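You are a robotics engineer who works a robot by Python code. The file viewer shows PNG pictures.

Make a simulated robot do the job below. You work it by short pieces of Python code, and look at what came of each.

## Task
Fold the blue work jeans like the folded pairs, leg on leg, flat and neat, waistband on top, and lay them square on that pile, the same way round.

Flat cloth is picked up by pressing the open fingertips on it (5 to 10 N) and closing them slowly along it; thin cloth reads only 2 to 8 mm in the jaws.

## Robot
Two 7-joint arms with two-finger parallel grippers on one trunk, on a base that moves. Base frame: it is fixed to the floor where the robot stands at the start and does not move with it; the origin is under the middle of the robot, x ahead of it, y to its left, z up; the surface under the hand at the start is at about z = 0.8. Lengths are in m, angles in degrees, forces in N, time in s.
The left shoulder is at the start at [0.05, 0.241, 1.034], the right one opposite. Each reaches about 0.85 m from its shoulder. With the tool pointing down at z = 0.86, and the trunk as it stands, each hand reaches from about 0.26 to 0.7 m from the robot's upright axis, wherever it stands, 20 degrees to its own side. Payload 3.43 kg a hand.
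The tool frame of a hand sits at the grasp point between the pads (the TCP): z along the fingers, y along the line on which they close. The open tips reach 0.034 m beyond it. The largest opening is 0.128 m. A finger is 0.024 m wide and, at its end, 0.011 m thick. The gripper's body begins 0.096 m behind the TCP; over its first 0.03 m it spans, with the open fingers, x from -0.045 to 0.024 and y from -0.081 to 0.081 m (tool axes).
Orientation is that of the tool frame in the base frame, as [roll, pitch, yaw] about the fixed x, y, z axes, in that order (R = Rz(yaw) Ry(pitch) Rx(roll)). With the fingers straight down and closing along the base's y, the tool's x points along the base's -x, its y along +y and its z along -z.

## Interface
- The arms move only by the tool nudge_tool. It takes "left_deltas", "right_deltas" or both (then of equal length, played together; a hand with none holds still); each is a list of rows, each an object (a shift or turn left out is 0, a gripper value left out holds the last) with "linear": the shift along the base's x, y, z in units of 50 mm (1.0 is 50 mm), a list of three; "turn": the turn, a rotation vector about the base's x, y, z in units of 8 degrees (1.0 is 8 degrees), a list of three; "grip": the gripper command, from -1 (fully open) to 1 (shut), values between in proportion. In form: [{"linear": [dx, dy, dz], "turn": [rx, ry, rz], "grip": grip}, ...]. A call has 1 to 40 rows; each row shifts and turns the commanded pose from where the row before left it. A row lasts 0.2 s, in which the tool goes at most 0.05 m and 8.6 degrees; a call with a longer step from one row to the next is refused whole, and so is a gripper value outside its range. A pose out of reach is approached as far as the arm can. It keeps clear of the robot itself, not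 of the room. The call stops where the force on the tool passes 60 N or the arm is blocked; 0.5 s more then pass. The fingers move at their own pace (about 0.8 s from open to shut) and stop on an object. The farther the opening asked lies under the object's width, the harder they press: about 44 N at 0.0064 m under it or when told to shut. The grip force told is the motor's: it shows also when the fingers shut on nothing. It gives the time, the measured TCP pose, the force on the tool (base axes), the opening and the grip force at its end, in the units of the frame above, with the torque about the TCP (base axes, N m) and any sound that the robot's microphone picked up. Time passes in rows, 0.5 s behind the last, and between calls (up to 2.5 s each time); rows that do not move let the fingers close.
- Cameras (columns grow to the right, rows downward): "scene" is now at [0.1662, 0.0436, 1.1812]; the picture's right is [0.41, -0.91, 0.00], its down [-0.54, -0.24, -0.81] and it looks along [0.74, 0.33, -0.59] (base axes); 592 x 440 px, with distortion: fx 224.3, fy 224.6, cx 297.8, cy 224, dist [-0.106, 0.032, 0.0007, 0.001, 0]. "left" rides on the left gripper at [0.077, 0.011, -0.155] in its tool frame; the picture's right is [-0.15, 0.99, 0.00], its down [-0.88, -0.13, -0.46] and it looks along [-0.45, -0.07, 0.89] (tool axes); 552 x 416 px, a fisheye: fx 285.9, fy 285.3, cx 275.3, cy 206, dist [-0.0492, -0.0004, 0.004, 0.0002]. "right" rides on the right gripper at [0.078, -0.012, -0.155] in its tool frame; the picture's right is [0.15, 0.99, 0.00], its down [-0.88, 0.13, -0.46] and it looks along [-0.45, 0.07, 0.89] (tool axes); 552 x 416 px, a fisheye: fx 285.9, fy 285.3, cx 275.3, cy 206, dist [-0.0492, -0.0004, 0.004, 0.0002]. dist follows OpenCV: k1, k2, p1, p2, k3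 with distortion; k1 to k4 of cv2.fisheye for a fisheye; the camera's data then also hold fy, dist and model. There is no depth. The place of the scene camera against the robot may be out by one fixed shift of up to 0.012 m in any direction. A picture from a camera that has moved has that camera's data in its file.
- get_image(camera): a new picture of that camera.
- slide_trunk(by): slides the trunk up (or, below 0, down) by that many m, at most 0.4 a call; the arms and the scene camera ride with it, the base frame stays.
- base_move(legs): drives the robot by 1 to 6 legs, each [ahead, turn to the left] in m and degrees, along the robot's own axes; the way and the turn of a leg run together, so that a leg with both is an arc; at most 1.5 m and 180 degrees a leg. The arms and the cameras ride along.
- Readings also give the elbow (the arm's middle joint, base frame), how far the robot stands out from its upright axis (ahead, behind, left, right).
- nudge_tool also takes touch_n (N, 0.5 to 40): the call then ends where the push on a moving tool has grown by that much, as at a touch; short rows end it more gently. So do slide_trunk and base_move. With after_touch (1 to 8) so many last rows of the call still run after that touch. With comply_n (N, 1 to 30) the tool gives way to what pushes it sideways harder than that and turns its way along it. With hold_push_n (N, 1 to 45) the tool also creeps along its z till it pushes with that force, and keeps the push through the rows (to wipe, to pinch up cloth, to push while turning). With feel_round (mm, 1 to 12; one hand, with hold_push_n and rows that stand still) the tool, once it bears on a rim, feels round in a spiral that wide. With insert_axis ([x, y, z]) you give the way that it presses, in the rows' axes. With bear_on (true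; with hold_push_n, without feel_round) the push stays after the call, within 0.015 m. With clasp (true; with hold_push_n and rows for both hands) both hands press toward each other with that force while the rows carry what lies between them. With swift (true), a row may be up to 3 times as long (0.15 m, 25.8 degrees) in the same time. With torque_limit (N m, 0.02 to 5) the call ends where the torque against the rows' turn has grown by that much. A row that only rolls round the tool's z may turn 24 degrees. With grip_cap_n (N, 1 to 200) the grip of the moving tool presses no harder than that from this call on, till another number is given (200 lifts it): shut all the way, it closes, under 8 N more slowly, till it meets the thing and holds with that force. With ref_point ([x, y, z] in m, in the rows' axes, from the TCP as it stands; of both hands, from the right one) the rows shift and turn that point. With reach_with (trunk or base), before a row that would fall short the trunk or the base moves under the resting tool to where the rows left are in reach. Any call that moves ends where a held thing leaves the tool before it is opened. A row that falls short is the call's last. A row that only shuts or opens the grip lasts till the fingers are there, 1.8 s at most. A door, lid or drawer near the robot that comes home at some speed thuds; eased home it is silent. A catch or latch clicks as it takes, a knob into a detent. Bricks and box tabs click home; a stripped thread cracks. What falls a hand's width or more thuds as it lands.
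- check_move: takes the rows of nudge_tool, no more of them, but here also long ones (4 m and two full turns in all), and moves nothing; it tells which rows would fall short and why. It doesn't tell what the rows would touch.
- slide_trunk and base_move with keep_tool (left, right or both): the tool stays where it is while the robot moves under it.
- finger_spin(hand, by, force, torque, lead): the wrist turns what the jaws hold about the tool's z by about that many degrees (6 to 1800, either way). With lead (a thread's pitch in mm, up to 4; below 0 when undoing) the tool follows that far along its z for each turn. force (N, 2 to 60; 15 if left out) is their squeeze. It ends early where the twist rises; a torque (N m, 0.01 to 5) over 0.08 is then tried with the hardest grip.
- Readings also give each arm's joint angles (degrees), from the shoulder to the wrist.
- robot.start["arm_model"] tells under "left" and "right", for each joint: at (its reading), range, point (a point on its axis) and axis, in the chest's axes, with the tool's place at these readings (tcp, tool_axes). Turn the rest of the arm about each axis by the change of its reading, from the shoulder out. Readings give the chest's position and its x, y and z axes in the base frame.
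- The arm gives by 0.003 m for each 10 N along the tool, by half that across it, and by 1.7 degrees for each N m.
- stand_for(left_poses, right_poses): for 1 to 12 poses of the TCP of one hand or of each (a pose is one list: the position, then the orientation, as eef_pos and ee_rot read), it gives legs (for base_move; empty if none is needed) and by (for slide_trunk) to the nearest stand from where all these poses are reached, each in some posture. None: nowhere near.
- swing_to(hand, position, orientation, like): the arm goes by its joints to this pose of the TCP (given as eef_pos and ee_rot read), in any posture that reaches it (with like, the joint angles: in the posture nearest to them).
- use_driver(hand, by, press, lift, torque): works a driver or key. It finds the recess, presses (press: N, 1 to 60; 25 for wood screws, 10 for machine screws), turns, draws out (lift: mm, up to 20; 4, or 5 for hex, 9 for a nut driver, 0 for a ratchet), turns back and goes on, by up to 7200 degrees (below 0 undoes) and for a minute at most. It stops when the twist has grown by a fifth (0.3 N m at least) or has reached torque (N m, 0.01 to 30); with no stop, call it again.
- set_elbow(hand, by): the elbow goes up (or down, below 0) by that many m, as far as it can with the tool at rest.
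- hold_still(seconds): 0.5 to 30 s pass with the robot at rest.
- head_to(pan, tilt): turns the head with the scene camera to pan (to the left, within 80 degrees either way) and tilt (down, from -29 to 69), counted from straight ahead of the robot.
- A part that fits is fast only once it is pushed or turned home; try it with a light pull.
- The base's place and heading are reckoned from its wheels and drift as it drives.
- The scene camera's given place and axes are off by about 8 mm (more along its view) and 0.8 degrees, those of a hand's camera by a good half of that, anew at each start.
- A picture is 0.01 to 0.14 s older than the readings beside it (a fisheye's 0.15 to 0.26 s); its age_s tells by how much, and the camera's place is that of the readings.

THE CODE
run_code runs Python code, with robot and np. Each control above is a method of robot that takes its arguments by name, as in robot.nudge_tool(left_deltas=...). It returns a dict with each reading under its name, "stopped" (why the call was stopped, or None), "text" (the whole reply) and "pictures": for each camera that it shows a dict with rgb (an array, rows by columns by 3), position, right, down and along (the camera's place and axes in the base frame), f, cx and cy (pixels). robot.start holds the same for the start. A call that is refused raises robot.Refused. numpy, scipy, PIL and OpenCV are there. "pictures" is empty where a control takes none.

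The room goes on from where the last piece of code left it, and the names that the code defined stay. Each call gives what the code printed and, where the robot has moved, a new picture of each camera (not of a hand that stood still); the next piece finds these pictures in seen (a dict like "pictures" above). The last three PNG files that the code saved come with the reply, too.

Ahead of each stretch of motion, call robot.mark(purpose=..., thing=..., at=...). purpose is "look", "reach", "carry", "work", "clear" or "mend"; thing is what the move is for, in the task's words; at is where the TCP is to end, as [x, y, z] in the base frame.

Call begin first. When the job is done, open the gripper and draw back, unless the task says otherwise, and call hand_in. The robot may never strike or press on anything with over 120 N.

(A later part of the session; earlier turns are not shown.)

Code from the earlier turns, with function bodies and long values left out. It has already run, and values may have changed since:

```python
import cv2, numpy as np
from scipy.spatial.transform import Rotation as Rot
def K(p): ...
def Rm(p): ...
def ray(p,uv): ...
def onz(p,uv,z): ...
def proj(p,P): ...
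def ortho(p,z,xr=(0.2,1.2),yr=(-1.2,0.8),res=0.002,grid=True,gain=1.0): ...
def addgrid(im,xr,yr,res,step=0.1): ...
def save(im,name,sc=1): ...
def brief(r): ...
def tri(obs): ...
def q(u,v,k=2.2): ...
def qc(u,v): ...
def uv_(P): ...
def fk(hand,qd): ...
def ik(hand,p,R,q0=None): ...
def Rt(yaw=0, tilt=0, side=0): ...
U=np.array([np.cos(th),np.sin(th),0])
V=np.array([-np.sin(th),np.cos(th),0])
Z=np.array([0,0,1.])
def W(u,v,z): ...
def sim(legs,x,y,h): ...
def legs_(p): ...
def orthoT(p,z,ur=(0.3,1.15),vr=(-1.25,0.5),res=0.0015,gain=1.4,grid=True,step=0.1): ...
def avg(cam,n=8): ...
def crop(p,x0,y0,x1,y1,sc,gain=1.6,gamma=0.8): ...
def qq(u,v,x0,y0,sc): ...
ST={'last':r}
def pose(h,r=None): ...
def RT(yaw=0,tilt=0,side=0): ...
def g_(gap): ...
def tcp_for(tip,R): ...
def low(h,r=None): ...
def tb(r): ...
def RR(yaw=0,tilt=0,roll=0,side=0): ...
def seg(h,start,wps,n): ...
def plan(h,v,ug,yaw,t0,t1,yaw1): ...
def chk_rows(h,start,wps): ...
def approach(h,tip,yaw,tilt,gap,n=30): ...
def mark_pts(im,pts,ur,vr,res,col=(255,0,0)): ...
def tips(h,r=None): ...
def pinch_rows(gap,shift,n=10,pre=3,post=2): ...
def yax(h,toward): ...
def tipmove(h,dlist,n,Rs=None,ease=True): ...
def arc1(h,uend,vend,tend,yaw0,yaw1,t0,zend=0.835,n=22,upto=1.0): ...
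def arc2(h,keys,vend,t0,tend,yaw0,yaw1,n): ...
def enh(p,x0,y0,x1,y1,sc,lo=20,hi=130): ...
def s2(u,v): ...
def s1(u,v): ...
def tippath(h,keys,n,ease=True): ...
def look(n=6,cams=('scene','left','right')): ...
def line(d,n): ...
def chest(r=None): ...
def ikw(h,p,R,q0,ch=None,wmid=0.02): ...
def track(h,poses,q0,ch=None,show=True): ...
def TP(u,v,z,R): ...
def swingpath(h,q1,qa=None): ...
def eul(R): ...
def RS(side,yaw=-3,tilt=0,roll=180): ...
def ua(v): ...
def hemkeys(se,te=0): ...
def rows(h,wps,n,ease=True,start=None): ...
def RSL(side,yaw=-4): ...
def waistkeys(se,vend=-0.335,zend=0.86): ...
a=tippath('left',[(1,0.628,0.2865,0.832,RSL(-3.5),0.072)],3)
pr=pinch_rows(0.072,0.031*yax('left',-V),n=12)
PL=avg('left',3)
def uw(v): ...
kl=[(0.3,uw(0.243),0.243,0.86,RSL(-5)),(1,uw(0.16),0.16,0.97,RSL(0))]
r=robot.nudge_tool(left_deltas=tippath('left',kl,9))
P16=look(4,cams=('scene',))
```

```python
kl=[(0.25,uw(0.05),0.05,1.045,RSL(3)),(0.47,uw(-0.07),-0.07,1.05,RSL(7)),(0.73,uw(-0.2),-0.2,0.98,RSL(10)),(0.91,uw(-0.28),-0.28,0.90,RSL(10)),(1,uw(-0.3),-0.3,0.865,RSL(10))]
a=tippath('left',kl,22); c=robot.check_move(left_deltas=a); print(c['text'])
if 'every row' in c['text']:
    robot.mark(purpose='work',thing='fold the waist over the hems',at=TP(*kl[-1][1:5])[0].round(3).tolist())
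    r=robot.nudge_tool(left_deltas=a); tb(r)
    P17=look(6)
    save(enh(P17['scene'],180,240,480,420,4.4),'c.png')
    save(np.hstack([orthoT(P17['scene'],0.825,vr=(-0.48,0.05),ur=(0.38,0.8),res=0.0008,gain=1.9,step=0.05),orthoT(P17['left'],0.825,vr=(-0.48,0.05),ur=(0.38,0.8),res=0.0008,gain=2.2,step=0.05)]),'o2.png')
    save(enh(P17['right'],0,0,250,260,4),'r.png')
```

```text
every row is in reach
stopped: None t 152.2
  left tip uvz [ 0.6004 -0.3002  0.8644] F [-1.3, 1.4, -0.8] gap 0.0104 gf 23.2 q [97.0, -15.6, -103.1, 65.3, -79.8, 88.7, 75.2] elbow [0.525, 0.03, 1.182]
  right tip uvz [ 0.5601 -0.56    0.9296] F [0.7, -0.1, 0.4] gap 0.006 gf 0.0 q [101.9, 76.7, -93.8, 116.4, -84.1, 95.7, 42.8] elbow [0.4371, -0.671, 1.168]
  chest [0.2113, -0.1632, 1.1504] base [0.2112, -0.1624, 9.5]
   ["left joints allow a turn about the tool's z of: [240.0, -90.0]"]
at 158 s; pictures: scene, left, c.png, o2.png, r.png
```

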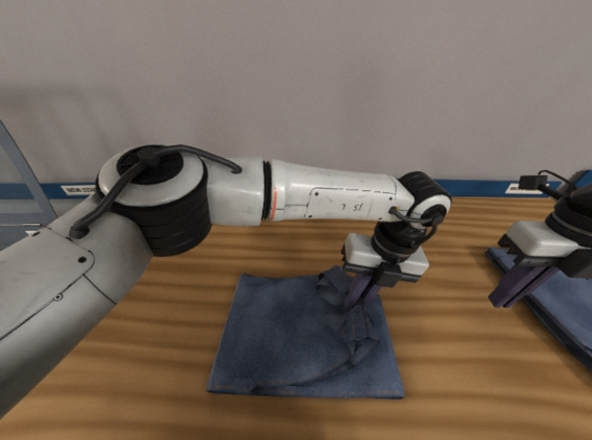

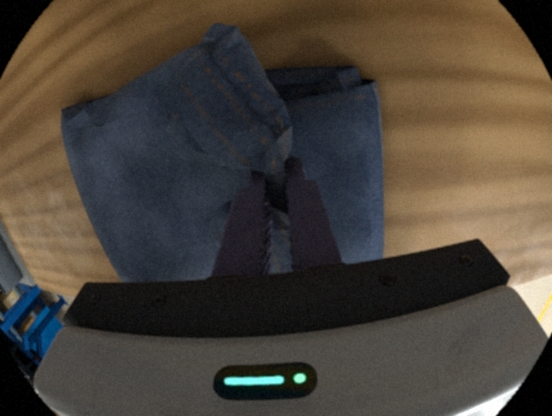

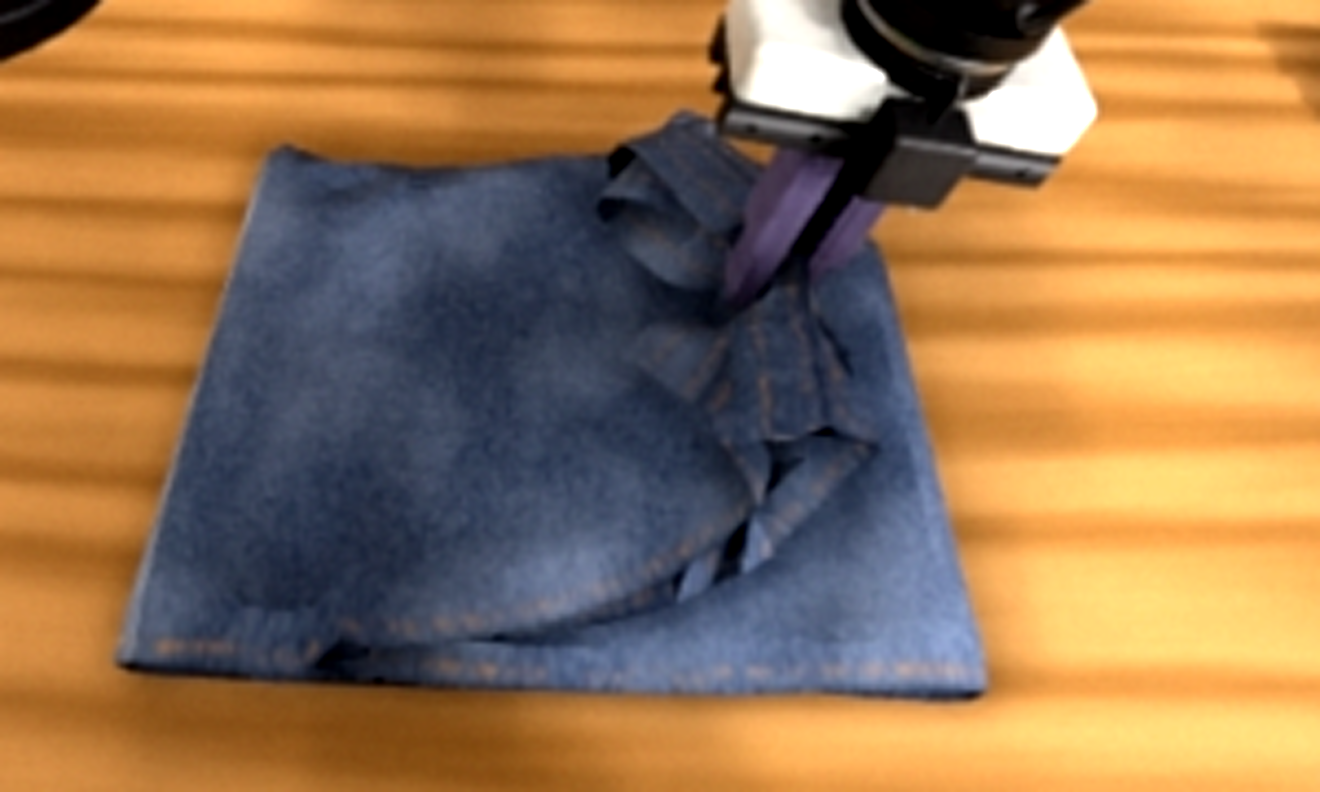

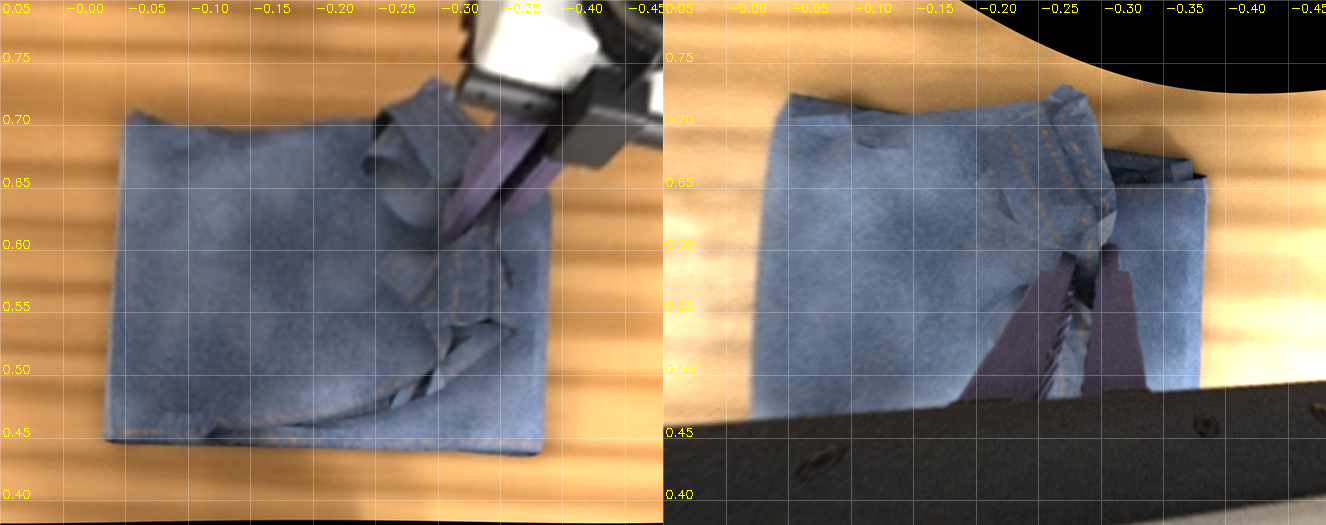

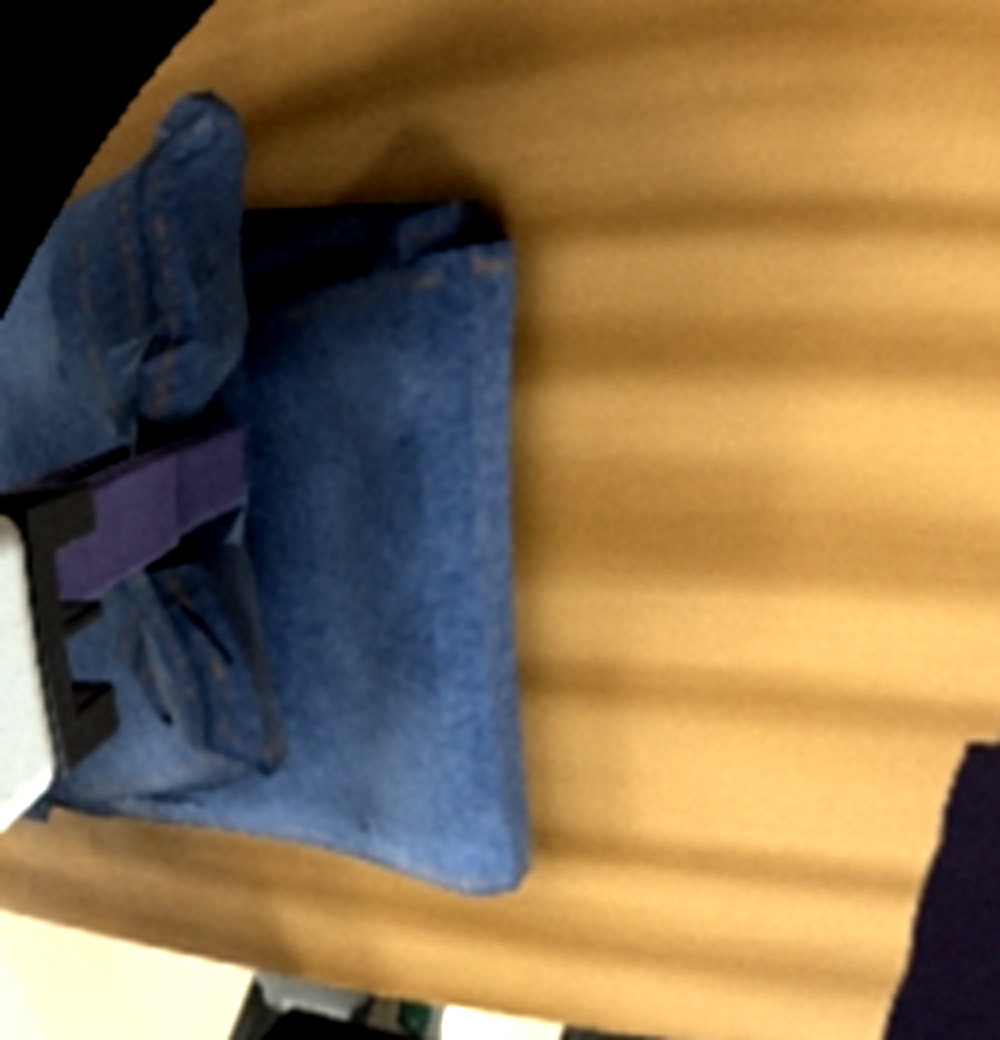

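```python
k1=[(1,0.596,-0.307,0.842,RSL(4))]
a=tippath('left',k1,3)+[{'grip':g_(0.024)},{'grip':g_(0.032)},{'grip':g_(0.032)}]
st=TP(*k1[0][1:5])
w=[(0.3,)+TP(0.594,-0.345,0.833,RSL(-4)),(0.85,)+TP(0.589,-0.445,0.838,RSL(-22)),(1,)+TP(0.589,-0.455,0.855,RSL(-25))]
a+=rows('left',w,12,ease=False,start=st)
a2=rows('left',[(0.3,)+TP(0.59,-0.42,0.92,RSL(-22)),(1,)+TP(0.59,-0.22,0.96,RSL(-8))],8,ease=False,start=w[-1][1:])
c=robot.check_move(left_deltas=a+a2); print(c['text'])
if 'every row' in c['text']:
    robot.mark(purpose='work',thing='lay the waistband flat on top',at=w[-1][1].round(3).tolist())
    r=robot.nudge_tool(left_deltas=a); tb(r)
    robot.mark(purpose='clear',thing='waistband',at=TP(0.59,-0.22,0.96,RSL(-8))[0].round(3).tolist())
    r=robot.nudge_tool(left_deltas=a2); tb(r)
    P18=look(6)
    save(enh(P18['scene'],180,240,480,420,4.4),'c.png')
    save(np.hstack([orthoT(P18['scene'],0.825,vr=(-0.5,0.03),ur=(0.38,0.8),res=0.0008,gain=1.9,step=0.05),orthoT(P18['left'],0.825,vr=(-0.5,0.03),ur=(0.38,0.8),res=0.0008,gain=2.2,step=0.05)]),'o2.png')
    save(enh(P18['right'],0,0,250,260,4),'r.png')
```

```text
every row is in reach
stopped: None t 162.5
  left tip uvz [ 0.5892 -0.4551  0.855 ] F [0.3, 1.7, 2.1] gap 0.0318 gf 0.1 q [86.2, -14.3, -95.2, 65.3, -84.8, 60.8, 73.7] elbow [0.527, 0.037, 1.129]
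  right tip uvz [ 0.56   -0.5598  0.9297] F [0.6, -0.2, 0.3] gap 0.006 gf 0.0 q [101.9, 76.7, -93.8, 116.4, -84.1, 95.7, 42.7] elbow [0.4371, -0.671, 1.168]
  chest [0.2111, -0.163, 1.1504] base [0.2112, -0.1624, 9.5]
   ["left joints allow a turn about the tool's z of: [240.0, -100.0]"]
stopped: None t 164.9
  left tip uvz [ 0.5894 -0.2197  0.9602] F [0.1, -0.6, 2.8] gap 0.0318 gf 0.0 q [102.8, 16.2, -90.7, 97.6, -76.1, 83.6, 77.7] elbow [0.501, 0.198, 1.217]
  right tip uvz [ 0.56   -0.5602  0.9295] F [0.8, -0.6, 0.3] gap 0.006 gf 0.1 q [101.9, 76.7, -93.8, 116.4, -84.1, 95.7, 42.7] elbow [0.4371, -0.671, 1.168]
  chest [0.2112, -0.1634, 1.1504] base [0.2112, -0.1624, 9.5]
   ["left joints allow a turn about the tool's z of: [250.0, -140.0]"]
at 165 s; pictures: scene, left, c.png, o2.png, r.png
```

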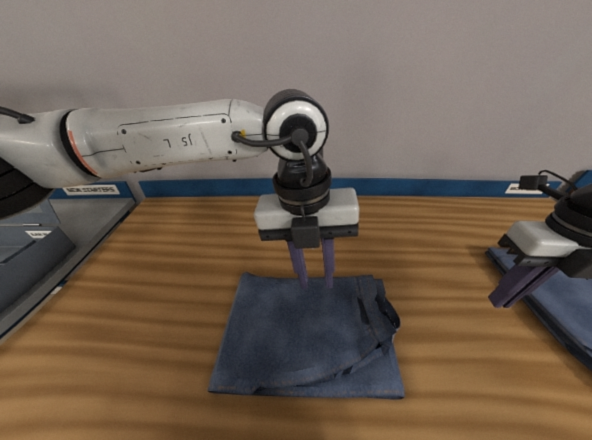

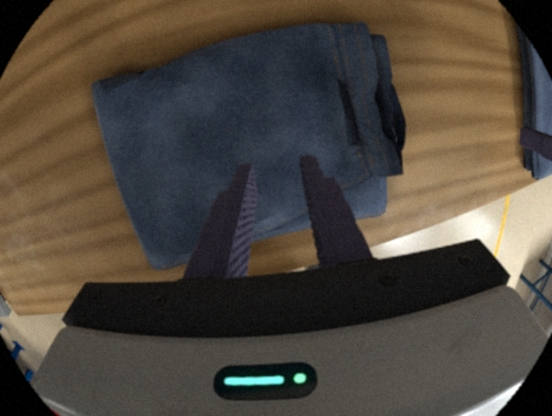

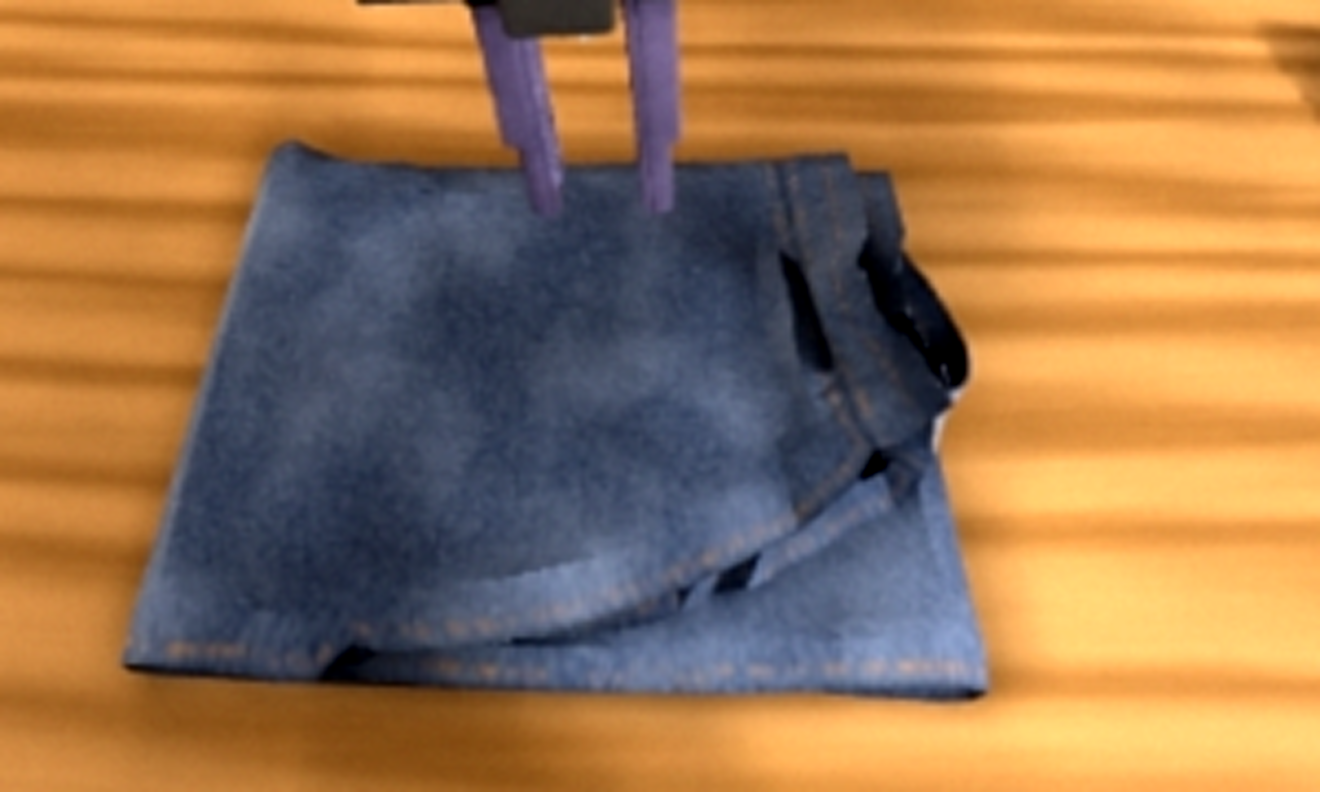

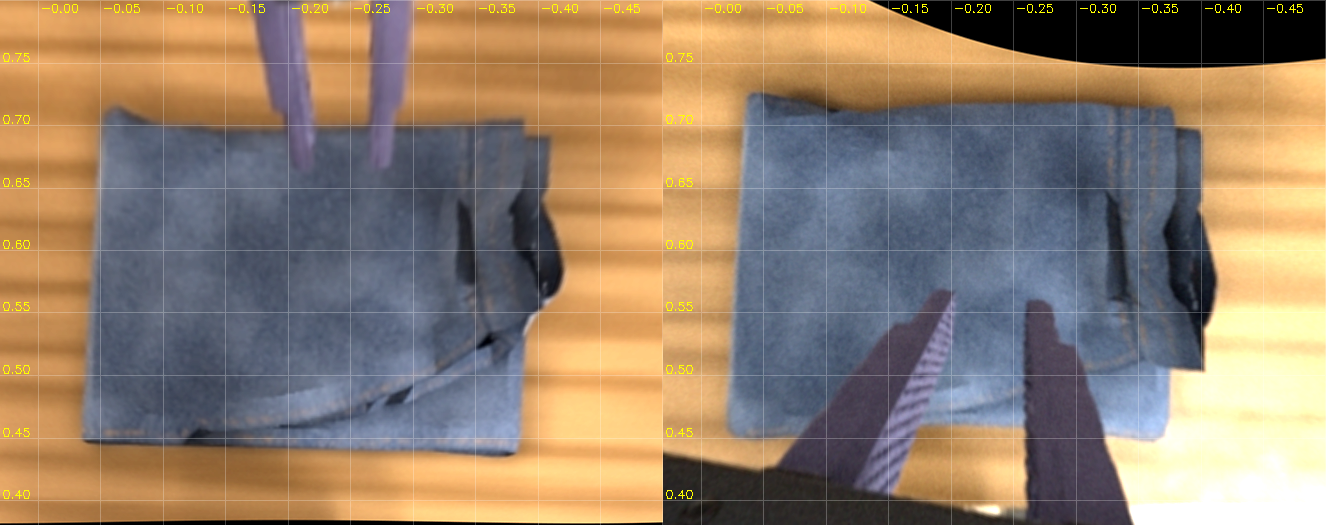

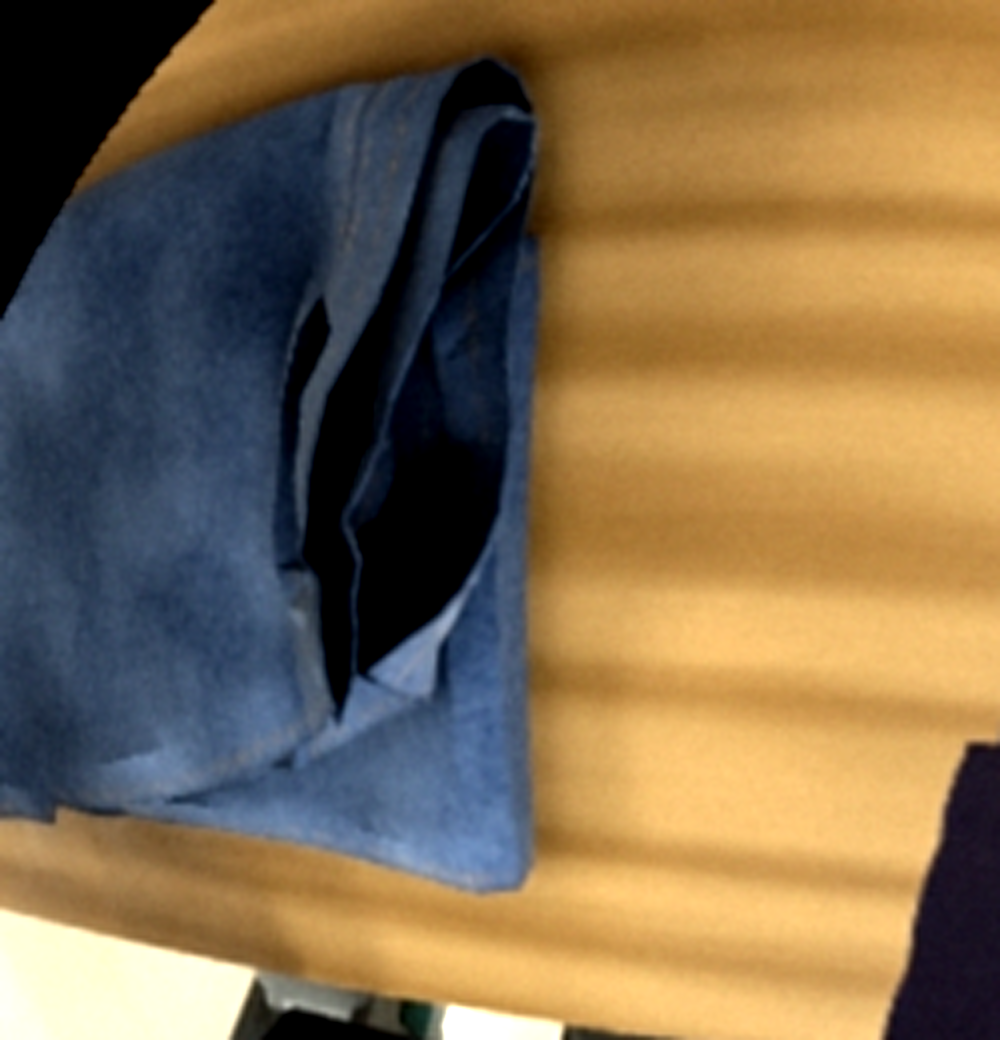

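```python
H0=np.array([0.585,-0.03]); ang0=86.7
def packpt(H,ang,a,b):
    t=np.radians(ang); ah=np.array([np.cos(t),np.sin(t)]); bh=np.array([np.sin(t),-np.cos(t)]); return H+a*ah+b*bh
CON={'left':(-0.095,-0.02),'right':(-0.315,0.018)}
C0=packpt(H0,ang0,-0.185,0); Cf=np.array([0.282+0.185,-0.2])
def packpose(s):
    sr=min(1,s/0.85); st_=np.clip((s-0.35)/0.65,0,1); st_=st_*st_*(3-2*st_)
    ang=ang0+(180-ang0)*sr; C=C0+(Cf-C0)*st_; return packpt(C,ang,0.185,0),ang
def handpose(h,s,z,du=0):
    H,ang=packpose(s); p=packpt(H,ang,*CON[h]); return TP(p[0]+du,p[1],z,RR(ang-180,0,180))
for back in (0.08,0.11,0.14):
    D={}
    for h in ('left','right'):
        w=[(0,)+handpose(h,0,0.88,back)]+[(0,)+handpose(h,s,0.82,back) for s in np.linspace(0,1,11)]
        D[h]=chk_rows(h,pose(h),w)
    print(back,robot.check_move(left_deltas=D['left'],right_deltas=D['right'])['text'])
```

```text
0.08 every row is in reach
0.11 every row is in reach
0.14 every row is in reach
at 165 s; pictures: scene
```

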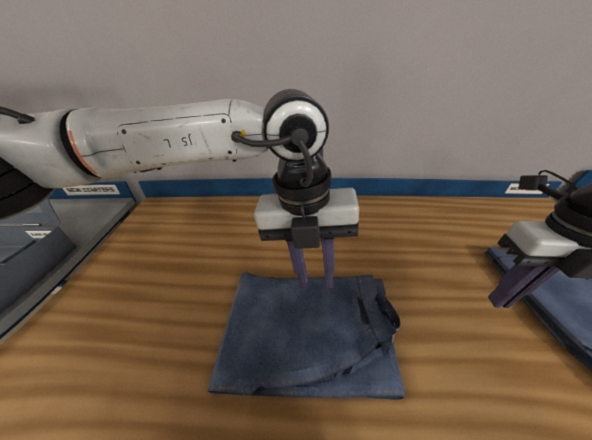

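```python
for back in (0.17,0.2,0.23):
    D={}
    for h in ('left','right'):
        w=[(0,)+handpose(h,0,0.88,back)]+[(0,)+handpose(h,s,0.82,back) for s in np.linspace(0,1,11)]
        D[h]=chk_rows(h,pose(h),w)
    print(back,robot.check_move(left_deltas=D['left'],right_deltas=D['right'])['text'][:200])
def RC(h,inward=15,down=0,camout=True):
    # fingers ahead, closing up and down, camera to the outer side
    sg=1 if h=='left' else -1
    R=RR(0,90,180)@Rot.from_euler('z',(-90 if camout else 90)*sg,degrees=True).as_matrix()
    R=Rot.from_rotvec(Z*np.radians(-sg*inward)).as_matrix()@R
    return Rot.from_rotvec(V*np.radians(down)).as_matrix()@R
print(uv_(RC('left',0).T),uv_(RC('right',0).T))
for back in (0.2,0.28,0.36):
  for inward in (15,30):
    for h,v in (('left',-0.17),('right',-0.31)):
      for camout in (True,False):
        best=None
        for q0 in ([30,40,-20,110,0,20,0],[60,60,-60,120,-90,30,0],[10,30,0,110,90,-30,0],[30,40,-30,110,-60,-40,90],[30,40,-30,110,-60,-40,-90]):
            q_,e,er=ikw(h,*TP(0.35+back,v,0.795,RC(h,inward,0,camout)),q0)
            if best is None or e+er<best[1]+best[2]-0.01: best=(q_,e,er)
        print(back,inward,h,camout,best[0].round().astype(int).tolist(),round(best[1],1),round(best[2],1))
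```

```text
0.17 right hand would fall short: row 6, 7, 8, 9, 10 (row 6: joint 4 at its end (1 is at the shoulder); short by 0.021 m and 9.0 degrees; another posture of the arm reaches the last pose; with reach_with t
0.2 right hand would fall short: row 4, 5, 6, 7, 8, 9, 10, 11, 12 (row 4: joint 4 at its end (1 is at the shoulder); short by 0.005 m and 1.0 degrees; no clear posture reaches the last pose from here; it 
0.23 right hand would fall short: row 3, 4, 5, 6, 7, 8, 9, 10, 11, 12 (row 3: the arm is stretched; short by 0.009 m and 3.0 degrees; no clear posture reaches the last pose from here; it does with the base
[[-0.  1.  0.]
 [ 0. -0.  1.]
 [ 1.  0. -0.]] [[ 0. -1.  0.]
 [-0. -0. -1.]
 [ 1.  0. -0.]]
0.2 15 left True [-3, 30, -76, 109, -92, -63, 13] 0.0 0.0
0.2 15 left False [-28, 17, -45, 109, 63, 36, 21] 0.0 0.0
0.2 15 right True [-44, 8, -17, 114, 7, 20, -103] 0.0 0.0
0.2 15 right False [-30, 32, -41, 114, 67, 39, 31] 0.0 0.0
0.2 30 left True [1, 41, -75, 112, -95, -48, 24] 0.0 0.0
0.2 30 left False [-22, 30, -45, 112, 61, 26, 35] 0.0 0.0
0.2 30 right True [-37, 30, -21, 114, 14, 21, -94] 0.0 0.0
0.2 30 right False [-23, 47, -43, 114, 59, 34, 50] 0.0 0.0
0.28 15 left True [7, 28, -73, 104, -82, -57, 13] 0.0 0.0
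0.28 15 left False [-20, 10, -37, 104, 68, 25, 19] 0.0 0.0
0.28 15 right True [-32, -2, -10, 109, -35, 14, -62] 0.0 0.0
0.28 15 right False [-21, 25, -33, 109, 71, 26, 29] 0.0 0.0
0.28 30 left True [-23, 9, -22, 106, -37, 11, -55] 0.0 0.0
0.28 30 left False [-16, 22, -36, 106, 52, 13, 46] 0.0 0.0
0.28 30 right True [10, 52, -71, 108, -97, -42, 44] 0.0 0.0
0.28 30 right False [-15, 39, -36, 108, 54, 21, 59] 0.0 0.0
0.36 15 left True [18, 26, -72, 95, -75, -53, 16] 0.0 0.0
0.36 15 left False [-12, 0, -27, 95, 62, 13, 24] 0.0 0.0
0.36 15 right True [-16, 5, -15, 100, 4, 6, -94] 0.0 0.0
0.36 15 right False [-14, 12, -22, 100, 57, 11, 40] 0.0 0.0
0.36 30 left True [-8, 10, -24, 96, -37, 8, -48] 0.0 0.0
0.36 30 left False [-3, 19, -35, 96, 51, 9, 53] 0.0 0.0
0.36 30 right True [19, 47, -68, 98, -97, -34, 50] 0.0 0.0
0.36 30 right False [-1, 35, -39, 97, 52, 17, 67] 0.0 0.0
at 165 s; pictures: scene
```

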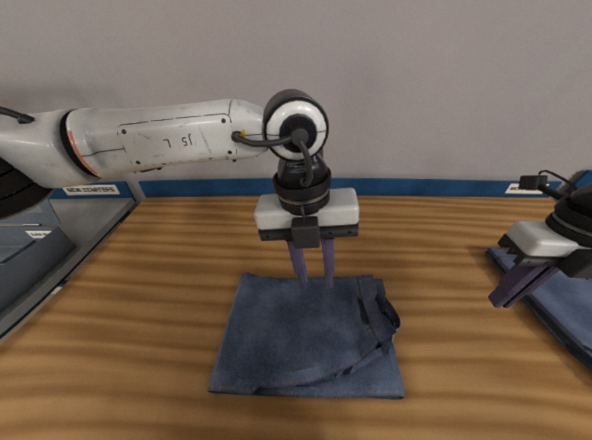

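```python
robot.mark(purpose='reach',thing='folded blue work jeans',at=(pose('left')[0]-0.12*U).round(3).tolist())
r=robot.base_move(legs=[[-0.12,0]]); tb(r)
pl=packpt(H0,ang0,*CON['left']); Rk=RR(ang0-180,0,180)
kl=[(0.7,pl[0],pl[1],0.885,Rk,0.128),(1,pl[0],pl[1],0.84,Rk,0.128)]
kr=[(0.7,0.585,-0.33,0.895,Rk,0.075),(1,0.588,-0.305,0.84,Rk,0.075)]
a=tippath('left',kl,20,ease=False); b=tippath('right',kr,20,ease=False); print(len(a),len(b))
c=robot.check_move(left_deltas=a+line(-0.022*Z,1),right_deltas=b+line(-0.022*Z,1)); print(c['text'])
if 'every row' in c['text']:
    robot.mark(purpose='reach',thing='folded blue work jeans',at=TP(0.588,-0.305,0.82,Rk)[0].round(3).tolist())
    r=robot.nudge_tool(left_deltas=a,right_deltas=b); tb(r)
```

```text
stopped: None t 166.3
  left tip uvz [ 0.4725 -0.2199  0.9607] F [-0.9, -0.2, 0.6] gap 0.0318 gf 0.1 q [102.8, 15.9, -90.8, 97.3, -76.0, 83.7, 77.6] elbow [0.387, 0.177, 1.218]
  right tip uvz [ 0.443  -0.5597  0.9299] F [0.6, -0.5, 0.2] gap 0.006 gf 0.2 q [101.9, 76.7, -93.8, 116.4, -84.1, 95.7, 42.8] elbow [0.322, -0.691, 1.168]
  chest [0.0957, -0.1828, 1.1504] base [0.0964, -0.1827, 9.7]
20 20
every row is in reach
stopped: None t 170.7
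  left tip uvz [ 0.5594 -0.1234  0.8395] F [1.7, 0.6, 3.2] gap 0.1278 gf 0.1 q [89.0, 20.9, -95.7, 84.7, -90.4, 83.9, -29.3] elbow [0.382, 0.203, 1.142]
  right tip uvz [ 0.5878 -0.3052  0.8398] F [-0.1, -0.6, 0.9] gap 0.0746 gf 0.0 q [91.1, 22.8, -98.9, 79.4, -87.4, 81.9, 149.5] elbow [0.491, -0.465, 1.151]
  chest [0.0955, -0.1828, 1.1489] base [0.0959, -0.1828, 9.7]
   ["left joints allow a turn about the tool's z of: [140.0, -200.0]", "right joints allow a turn about the tool's z of: [20.0, -320.0]"]
at 171 s; pictures: scene, right, left
```

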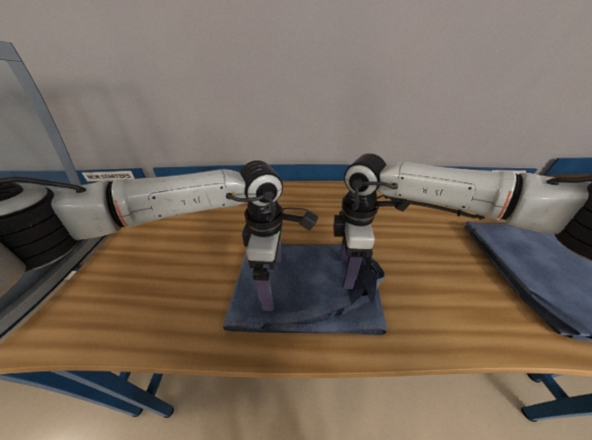

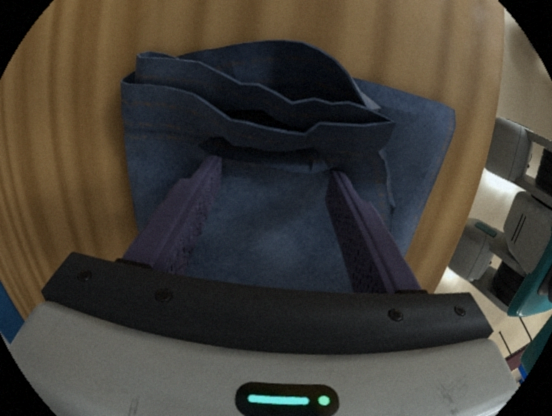

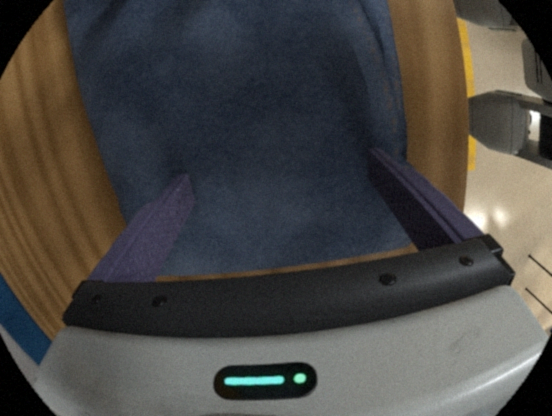

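```python
robot.mark(purpose='reach',thing='folded blue work jeans',at=TP(0.588,-0.305,0.82,Rk)[0].round(3).tolist())
r=robot.nudge_tool(left_deltas=line(-0.03*Z,10),right_deltas=line(-0.03*Z,10),touch_n=6); tb(r)
ah=W(0.058,0.998,0)
robot.mark(purpose='work',thing='iron the waistband flat',at=(pose('right')[0]-0.1*ah).round(3).tolist())
nb=line(0*Z,2)+line(-0.10*ah,14)
r=robot.nudge_tool(left_deltas=line(0*Z,16),right_deltas=nb,hold_push_n=8); tb(r)
```

```text
stopped: stopped in row 10 (left hand): the force on the tool changed by as much as was asked; the commanded pose now lies on the row's line, as far along as the tool got t 173.8
  left tip uvz [ 0.5596 -0.124   0.8185] F [-0.9, -1.8, 5.9] gap 0.1276 gf 0.0 q [87.8, 20.3, -98.0, 83.8, -91.1, 81.2, -29.5] elbow [0.383, 0.2, 1.135]
  right tip uvz [ 0.5878 -0.3045  0.8192] F [0.8, -0.9, 4.2] gap 0.0746 gf 0.1 q [89.0, 22.4, -99.7, 78.5, -88.8, 79.9, 149.3] elbow [0.491, -0.462, 1.141]
  chest [0.0948, -0.1829, 1.149] base [0.0959, -0.1828, 9.7]
   ["left joints allow a turn about the tool's z of: [140.0, -200.0]", "right joints allow a turn about the tool's z of: [20.0, -320.0]", "stopped in row 10 (left hand): the force on the tool changed by as much as was asked; the commanded pose now lies on the row's line, as far along as the tool got"]
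stopped: None t 177.9
  left tip uvz [ 0.5597 -0.1257  0.8147] F [0.4, -3.8, 5.3] gap 0.128 gf 0.3 q [87.4, 20.3, -98.1, 83.8, -91.5, 80.4, -29.4] elbow [0.383, 0.2, 1.133]
  right tip uvz [ 0.5829 -0.397   0.8173] F [0.3, 10.0, 7.6] gap 0.0744 gf 0.1 q [88.9, 37.2, -99.7, 85.5, -89.4, 78.5, 141.5] elbow [0.468, -0.539, 1.141]
  chest [0.0945, -0.1823, 1.1491] base [0.0959, -0.1828, 9.7]
   ["left joints allow a turn about the tool's z of: [140.0, -200.0]", "right joints allow a turn about the tool's z of: [30.0, -310.0]"]
at 178 s; pictures: scene, right, left
```

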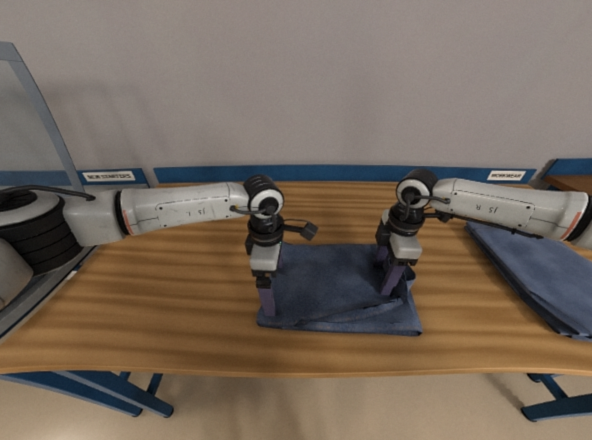

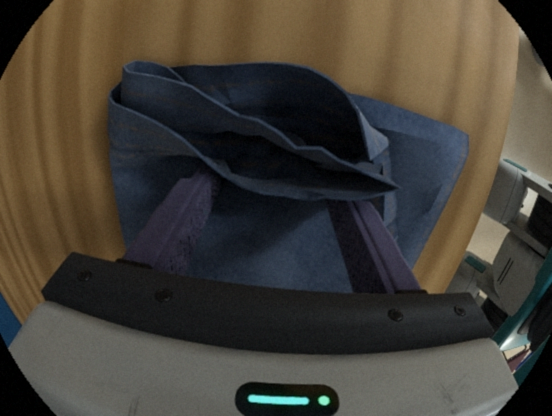

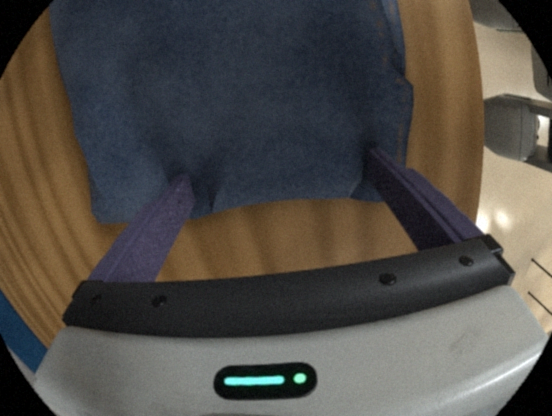

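```python
robot.mark(purpose='mend',thing='raised waistband',at=(pose('right')[0]+0.07*Z).round(3).tolist())
a=tippath('left',[(0.4,0.5597,-0.1257,0.85,None),(1,0.556,-0.19,0.875,None)],6); b=tippath('right',[(0.4,0.583,-0.392,0.855,None),(1,0.583,-0.41,0.895,None)],6)
r=robot.nudge_tool(left_deltas=a,right_deltas=b); tb(r)
P19=look(6)
save(enh(P19['scene'],230,225,450,355,6),'c.png')
save(np.hstack([orthoT(P19['scene'],0.825,vr=(-0.58,-0.05),ur=(0.34,0.8),res=0.0008,gain=1.9,step=0.05),orthoT(P19['right'],0.825,vr=(-0.58,-0.05),ur=(0.34,0.8),res=0.0008,gain=2.2,step=0.05)]),'o2.png')
save(enh(P19['right'],100,50,480,300,3.4,10,110),'r.png')
```

```text
stopped: None t 179.9
  left tip uvz [ 0.5564 -0.188   0.8726] F [-0.1, 0.7, 0.3] gap 0.1278 gf 0.0 q [92.2, 10.4, -94.4, 77.7, -87.1, 86.7, -26.0] elbow [0.403, 0.15, 1.159]
  right tip uvz [ 0.5824 -0.4178  0.8893] F [0.0, 0.1, -0.3] gap 0.0746 gf 0.0 q [95.7, 39.9, -96.5, 87.0, -85.5, 87.3, 139.9] elbow [0.461, -0.552, 1.172]
  chest [0.0955, -0.1827, 1.1491] base [0.0959, -0.1828, 9.7]
   ["left joints allow a turn about the tool's z of: [140.0, -200.0]", "right joints allow a turn about the tool's z of: [30.0, -310.0]"]
at 180 s; pictures: scene, right, left, c.png, o2.png, r.png
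```

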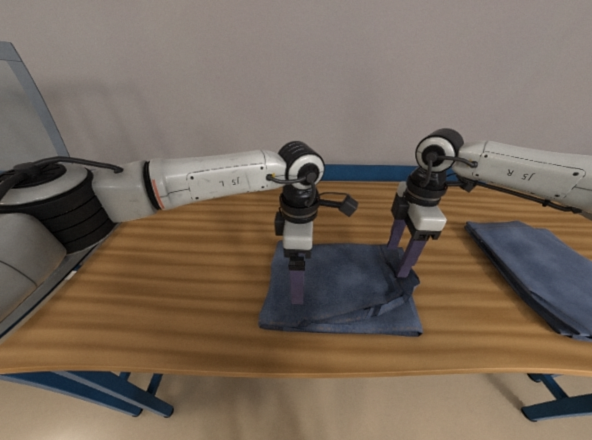

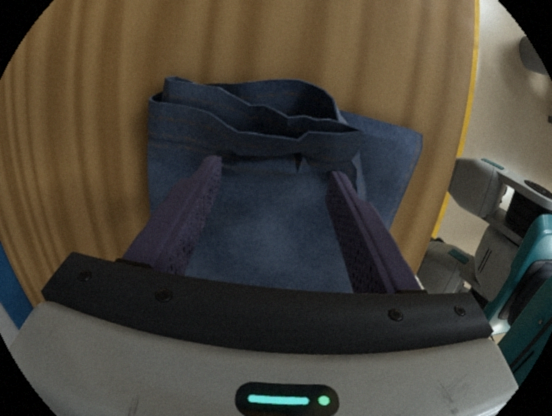

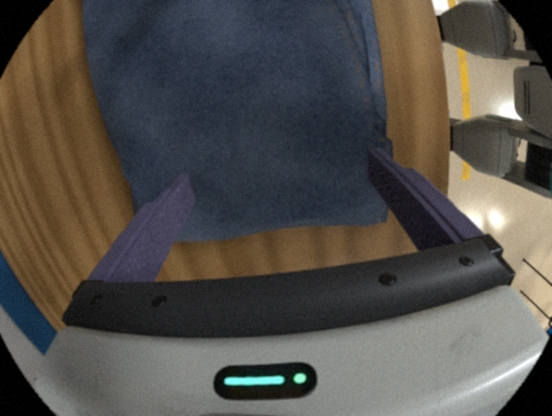

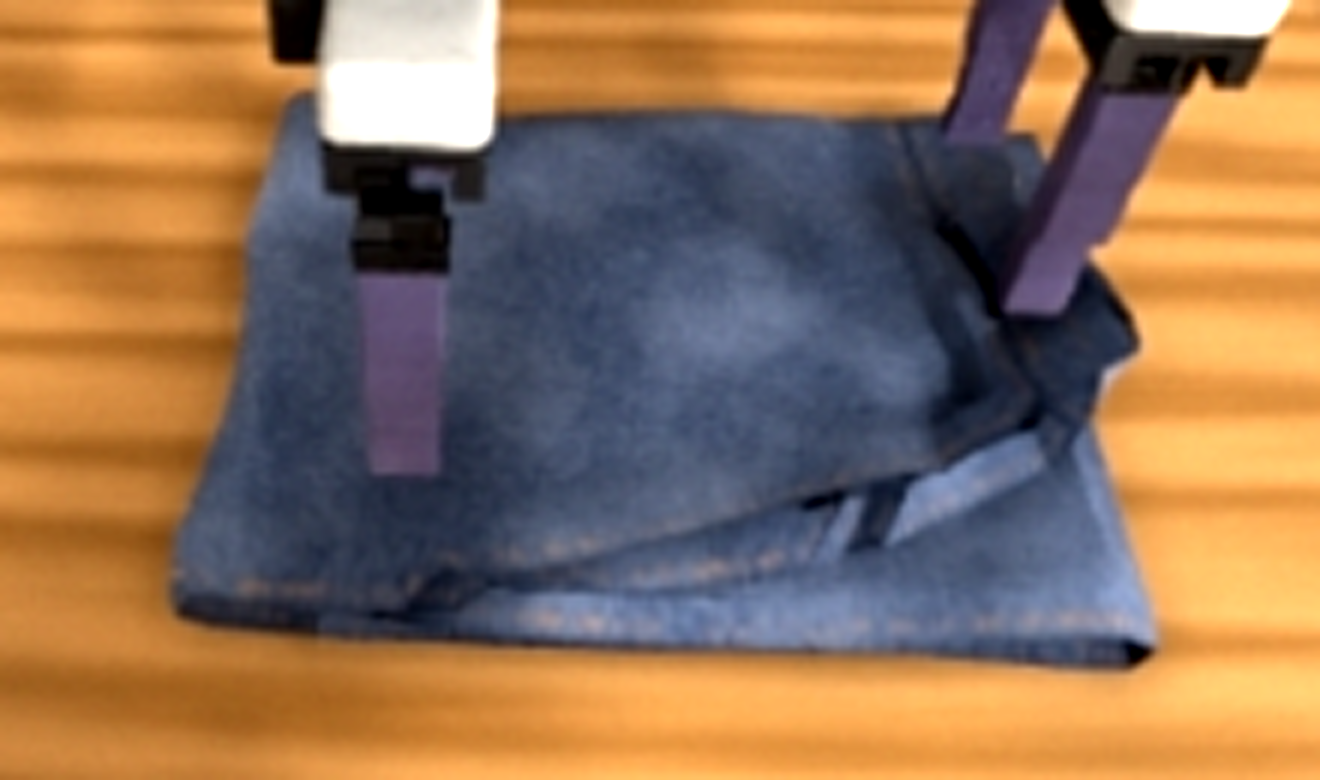

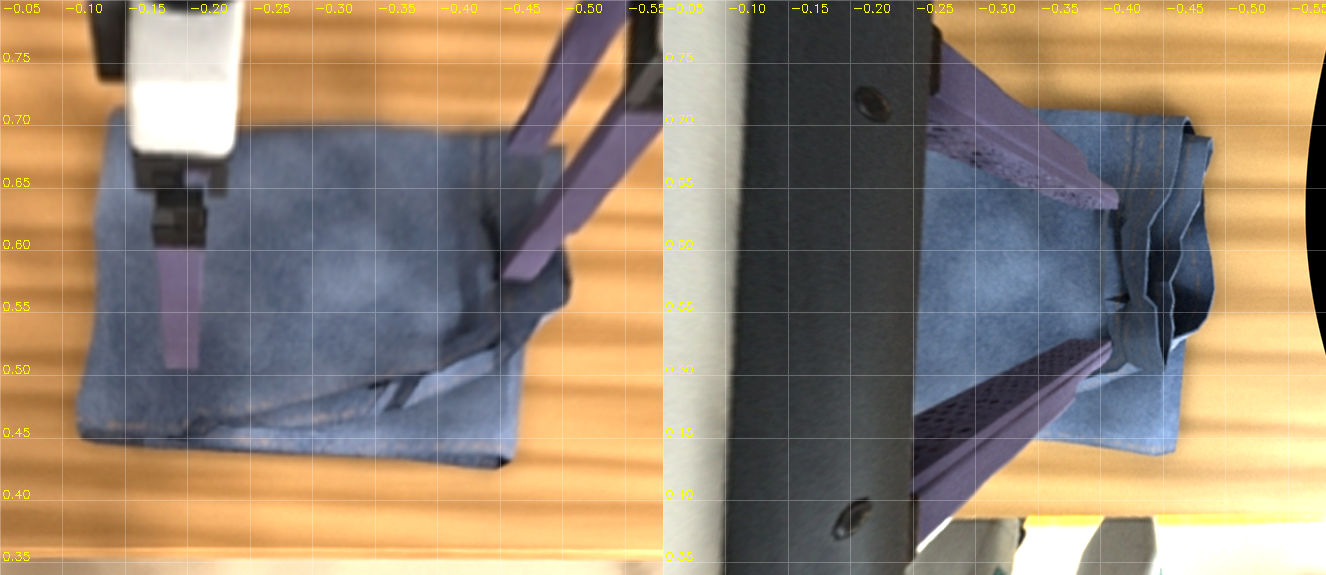

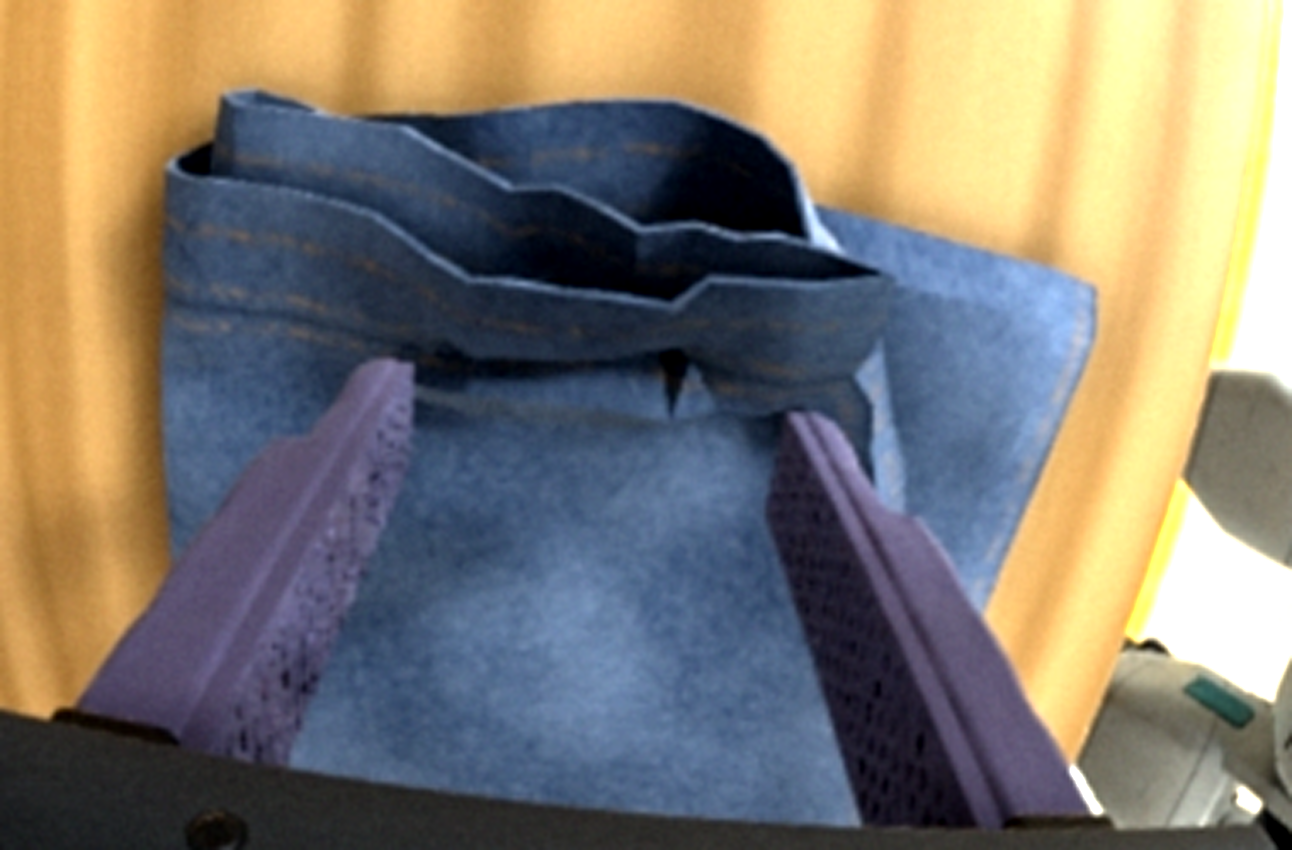

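```python
kr=[(0.3,0.572,-0.405,0.866,None,0.05),(0.55,0.570,-0.438,0.855,None),(0.8,0.569,-0.46,0.84,None),(1,0.569,-0.465,0.828,None)]
robot.mark(purpose='work',thing='press the waistband flat',at=TP(0.569,-0.465,0.815,Rk)[0].round(3).tolist())
b=tippath('right',kr,10,ease=False); b[0]['grip']=g_(0.05)
r=robot.nudge_tool(right_deltas=b); ST['last']=r
r=robot.nudge_tool(right_deltas=line(-0.024*Z,8),touch_n=10); tb(r)
PR=avg('right',3); save(enh(PR,100,20,480,300,3.4,10,110),'r1.png')
r=robot.hold_still(seconds=1.0); ST['last']=r
r=robot.nudge_tool(right_deltas=tippath('right',[(0.5,0.569,-0.465,0.85,None),(1,0.575,-0.45,0.875,None)],4)); tb(r)
PR=avg('right',4); save(enh(PR,100,20,480,300,3.4,10,110),'r.png')
```

```text
stopped: stopped in row 6 (right hand): the force on the tool changed by as much as was asked; the commanded pose now lies on the row's line, as far along as the tool got t 184.2
  left tip uvz [ 0.5559 -0.1877  0.8723] F [0.0, 0.8, -0.1] gap 0.1278 gf 0.1 q [92.1, 10.5, -94.4, 77.8, -87.2, 86.6, -26.0] elbow [0.403, 0.151, 1.159]
  right tip uvz [ 0.5698 -0.4641  0.8221] F [1.2, 0.1, 5.3] gap 0.0496 gf 0.1 q [89.8, 46.6, -100.1, 89.3, -89.9, 79.7, 135.9] elbow [0.444, -0.583, 1.145]
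  chest [0.0949, -0.1827, 1.1495] base [0.0959, -0.1828, 9.7]
   ["right joints allow a turn about the tool's z of: [30.0, -300.0]", "stopped in row 6 (right hand): the force on the tool changed by as much as was asked; the commanded pose now lies on the row's line, as far along as the tool got"]
stopped: None t 186.7
  left tip uvz [ 0.5564 -0.1879  0.8722] F [0.2, 0.5, -0.3] gap 0.1278 gf 0.1 q [92.1, 10.5, -94.4, 77.8, -87.2, 86.6, -26.0] elbow [0.403, 0.151, 1.159]
  right tip uvz [ 0.5742 -0.4507  0.8728] F [0.3, -1.0, -1.7] gap 0.0496 gf 0.2 q [94.3, 45.1, -97.4, 89.4, -86.9, 85.7, 137.2] elbow [0.448, -0.576, 1.164]
  chest [0.0955, -0.1828, 1.1496] base [0.0959, -0.1828, 9.7]
   ["right joints allow a turn about the tool's z of: [30.0, -310.0]"]
at 187 s; pictures: scene, right, r1.png, r.png
```

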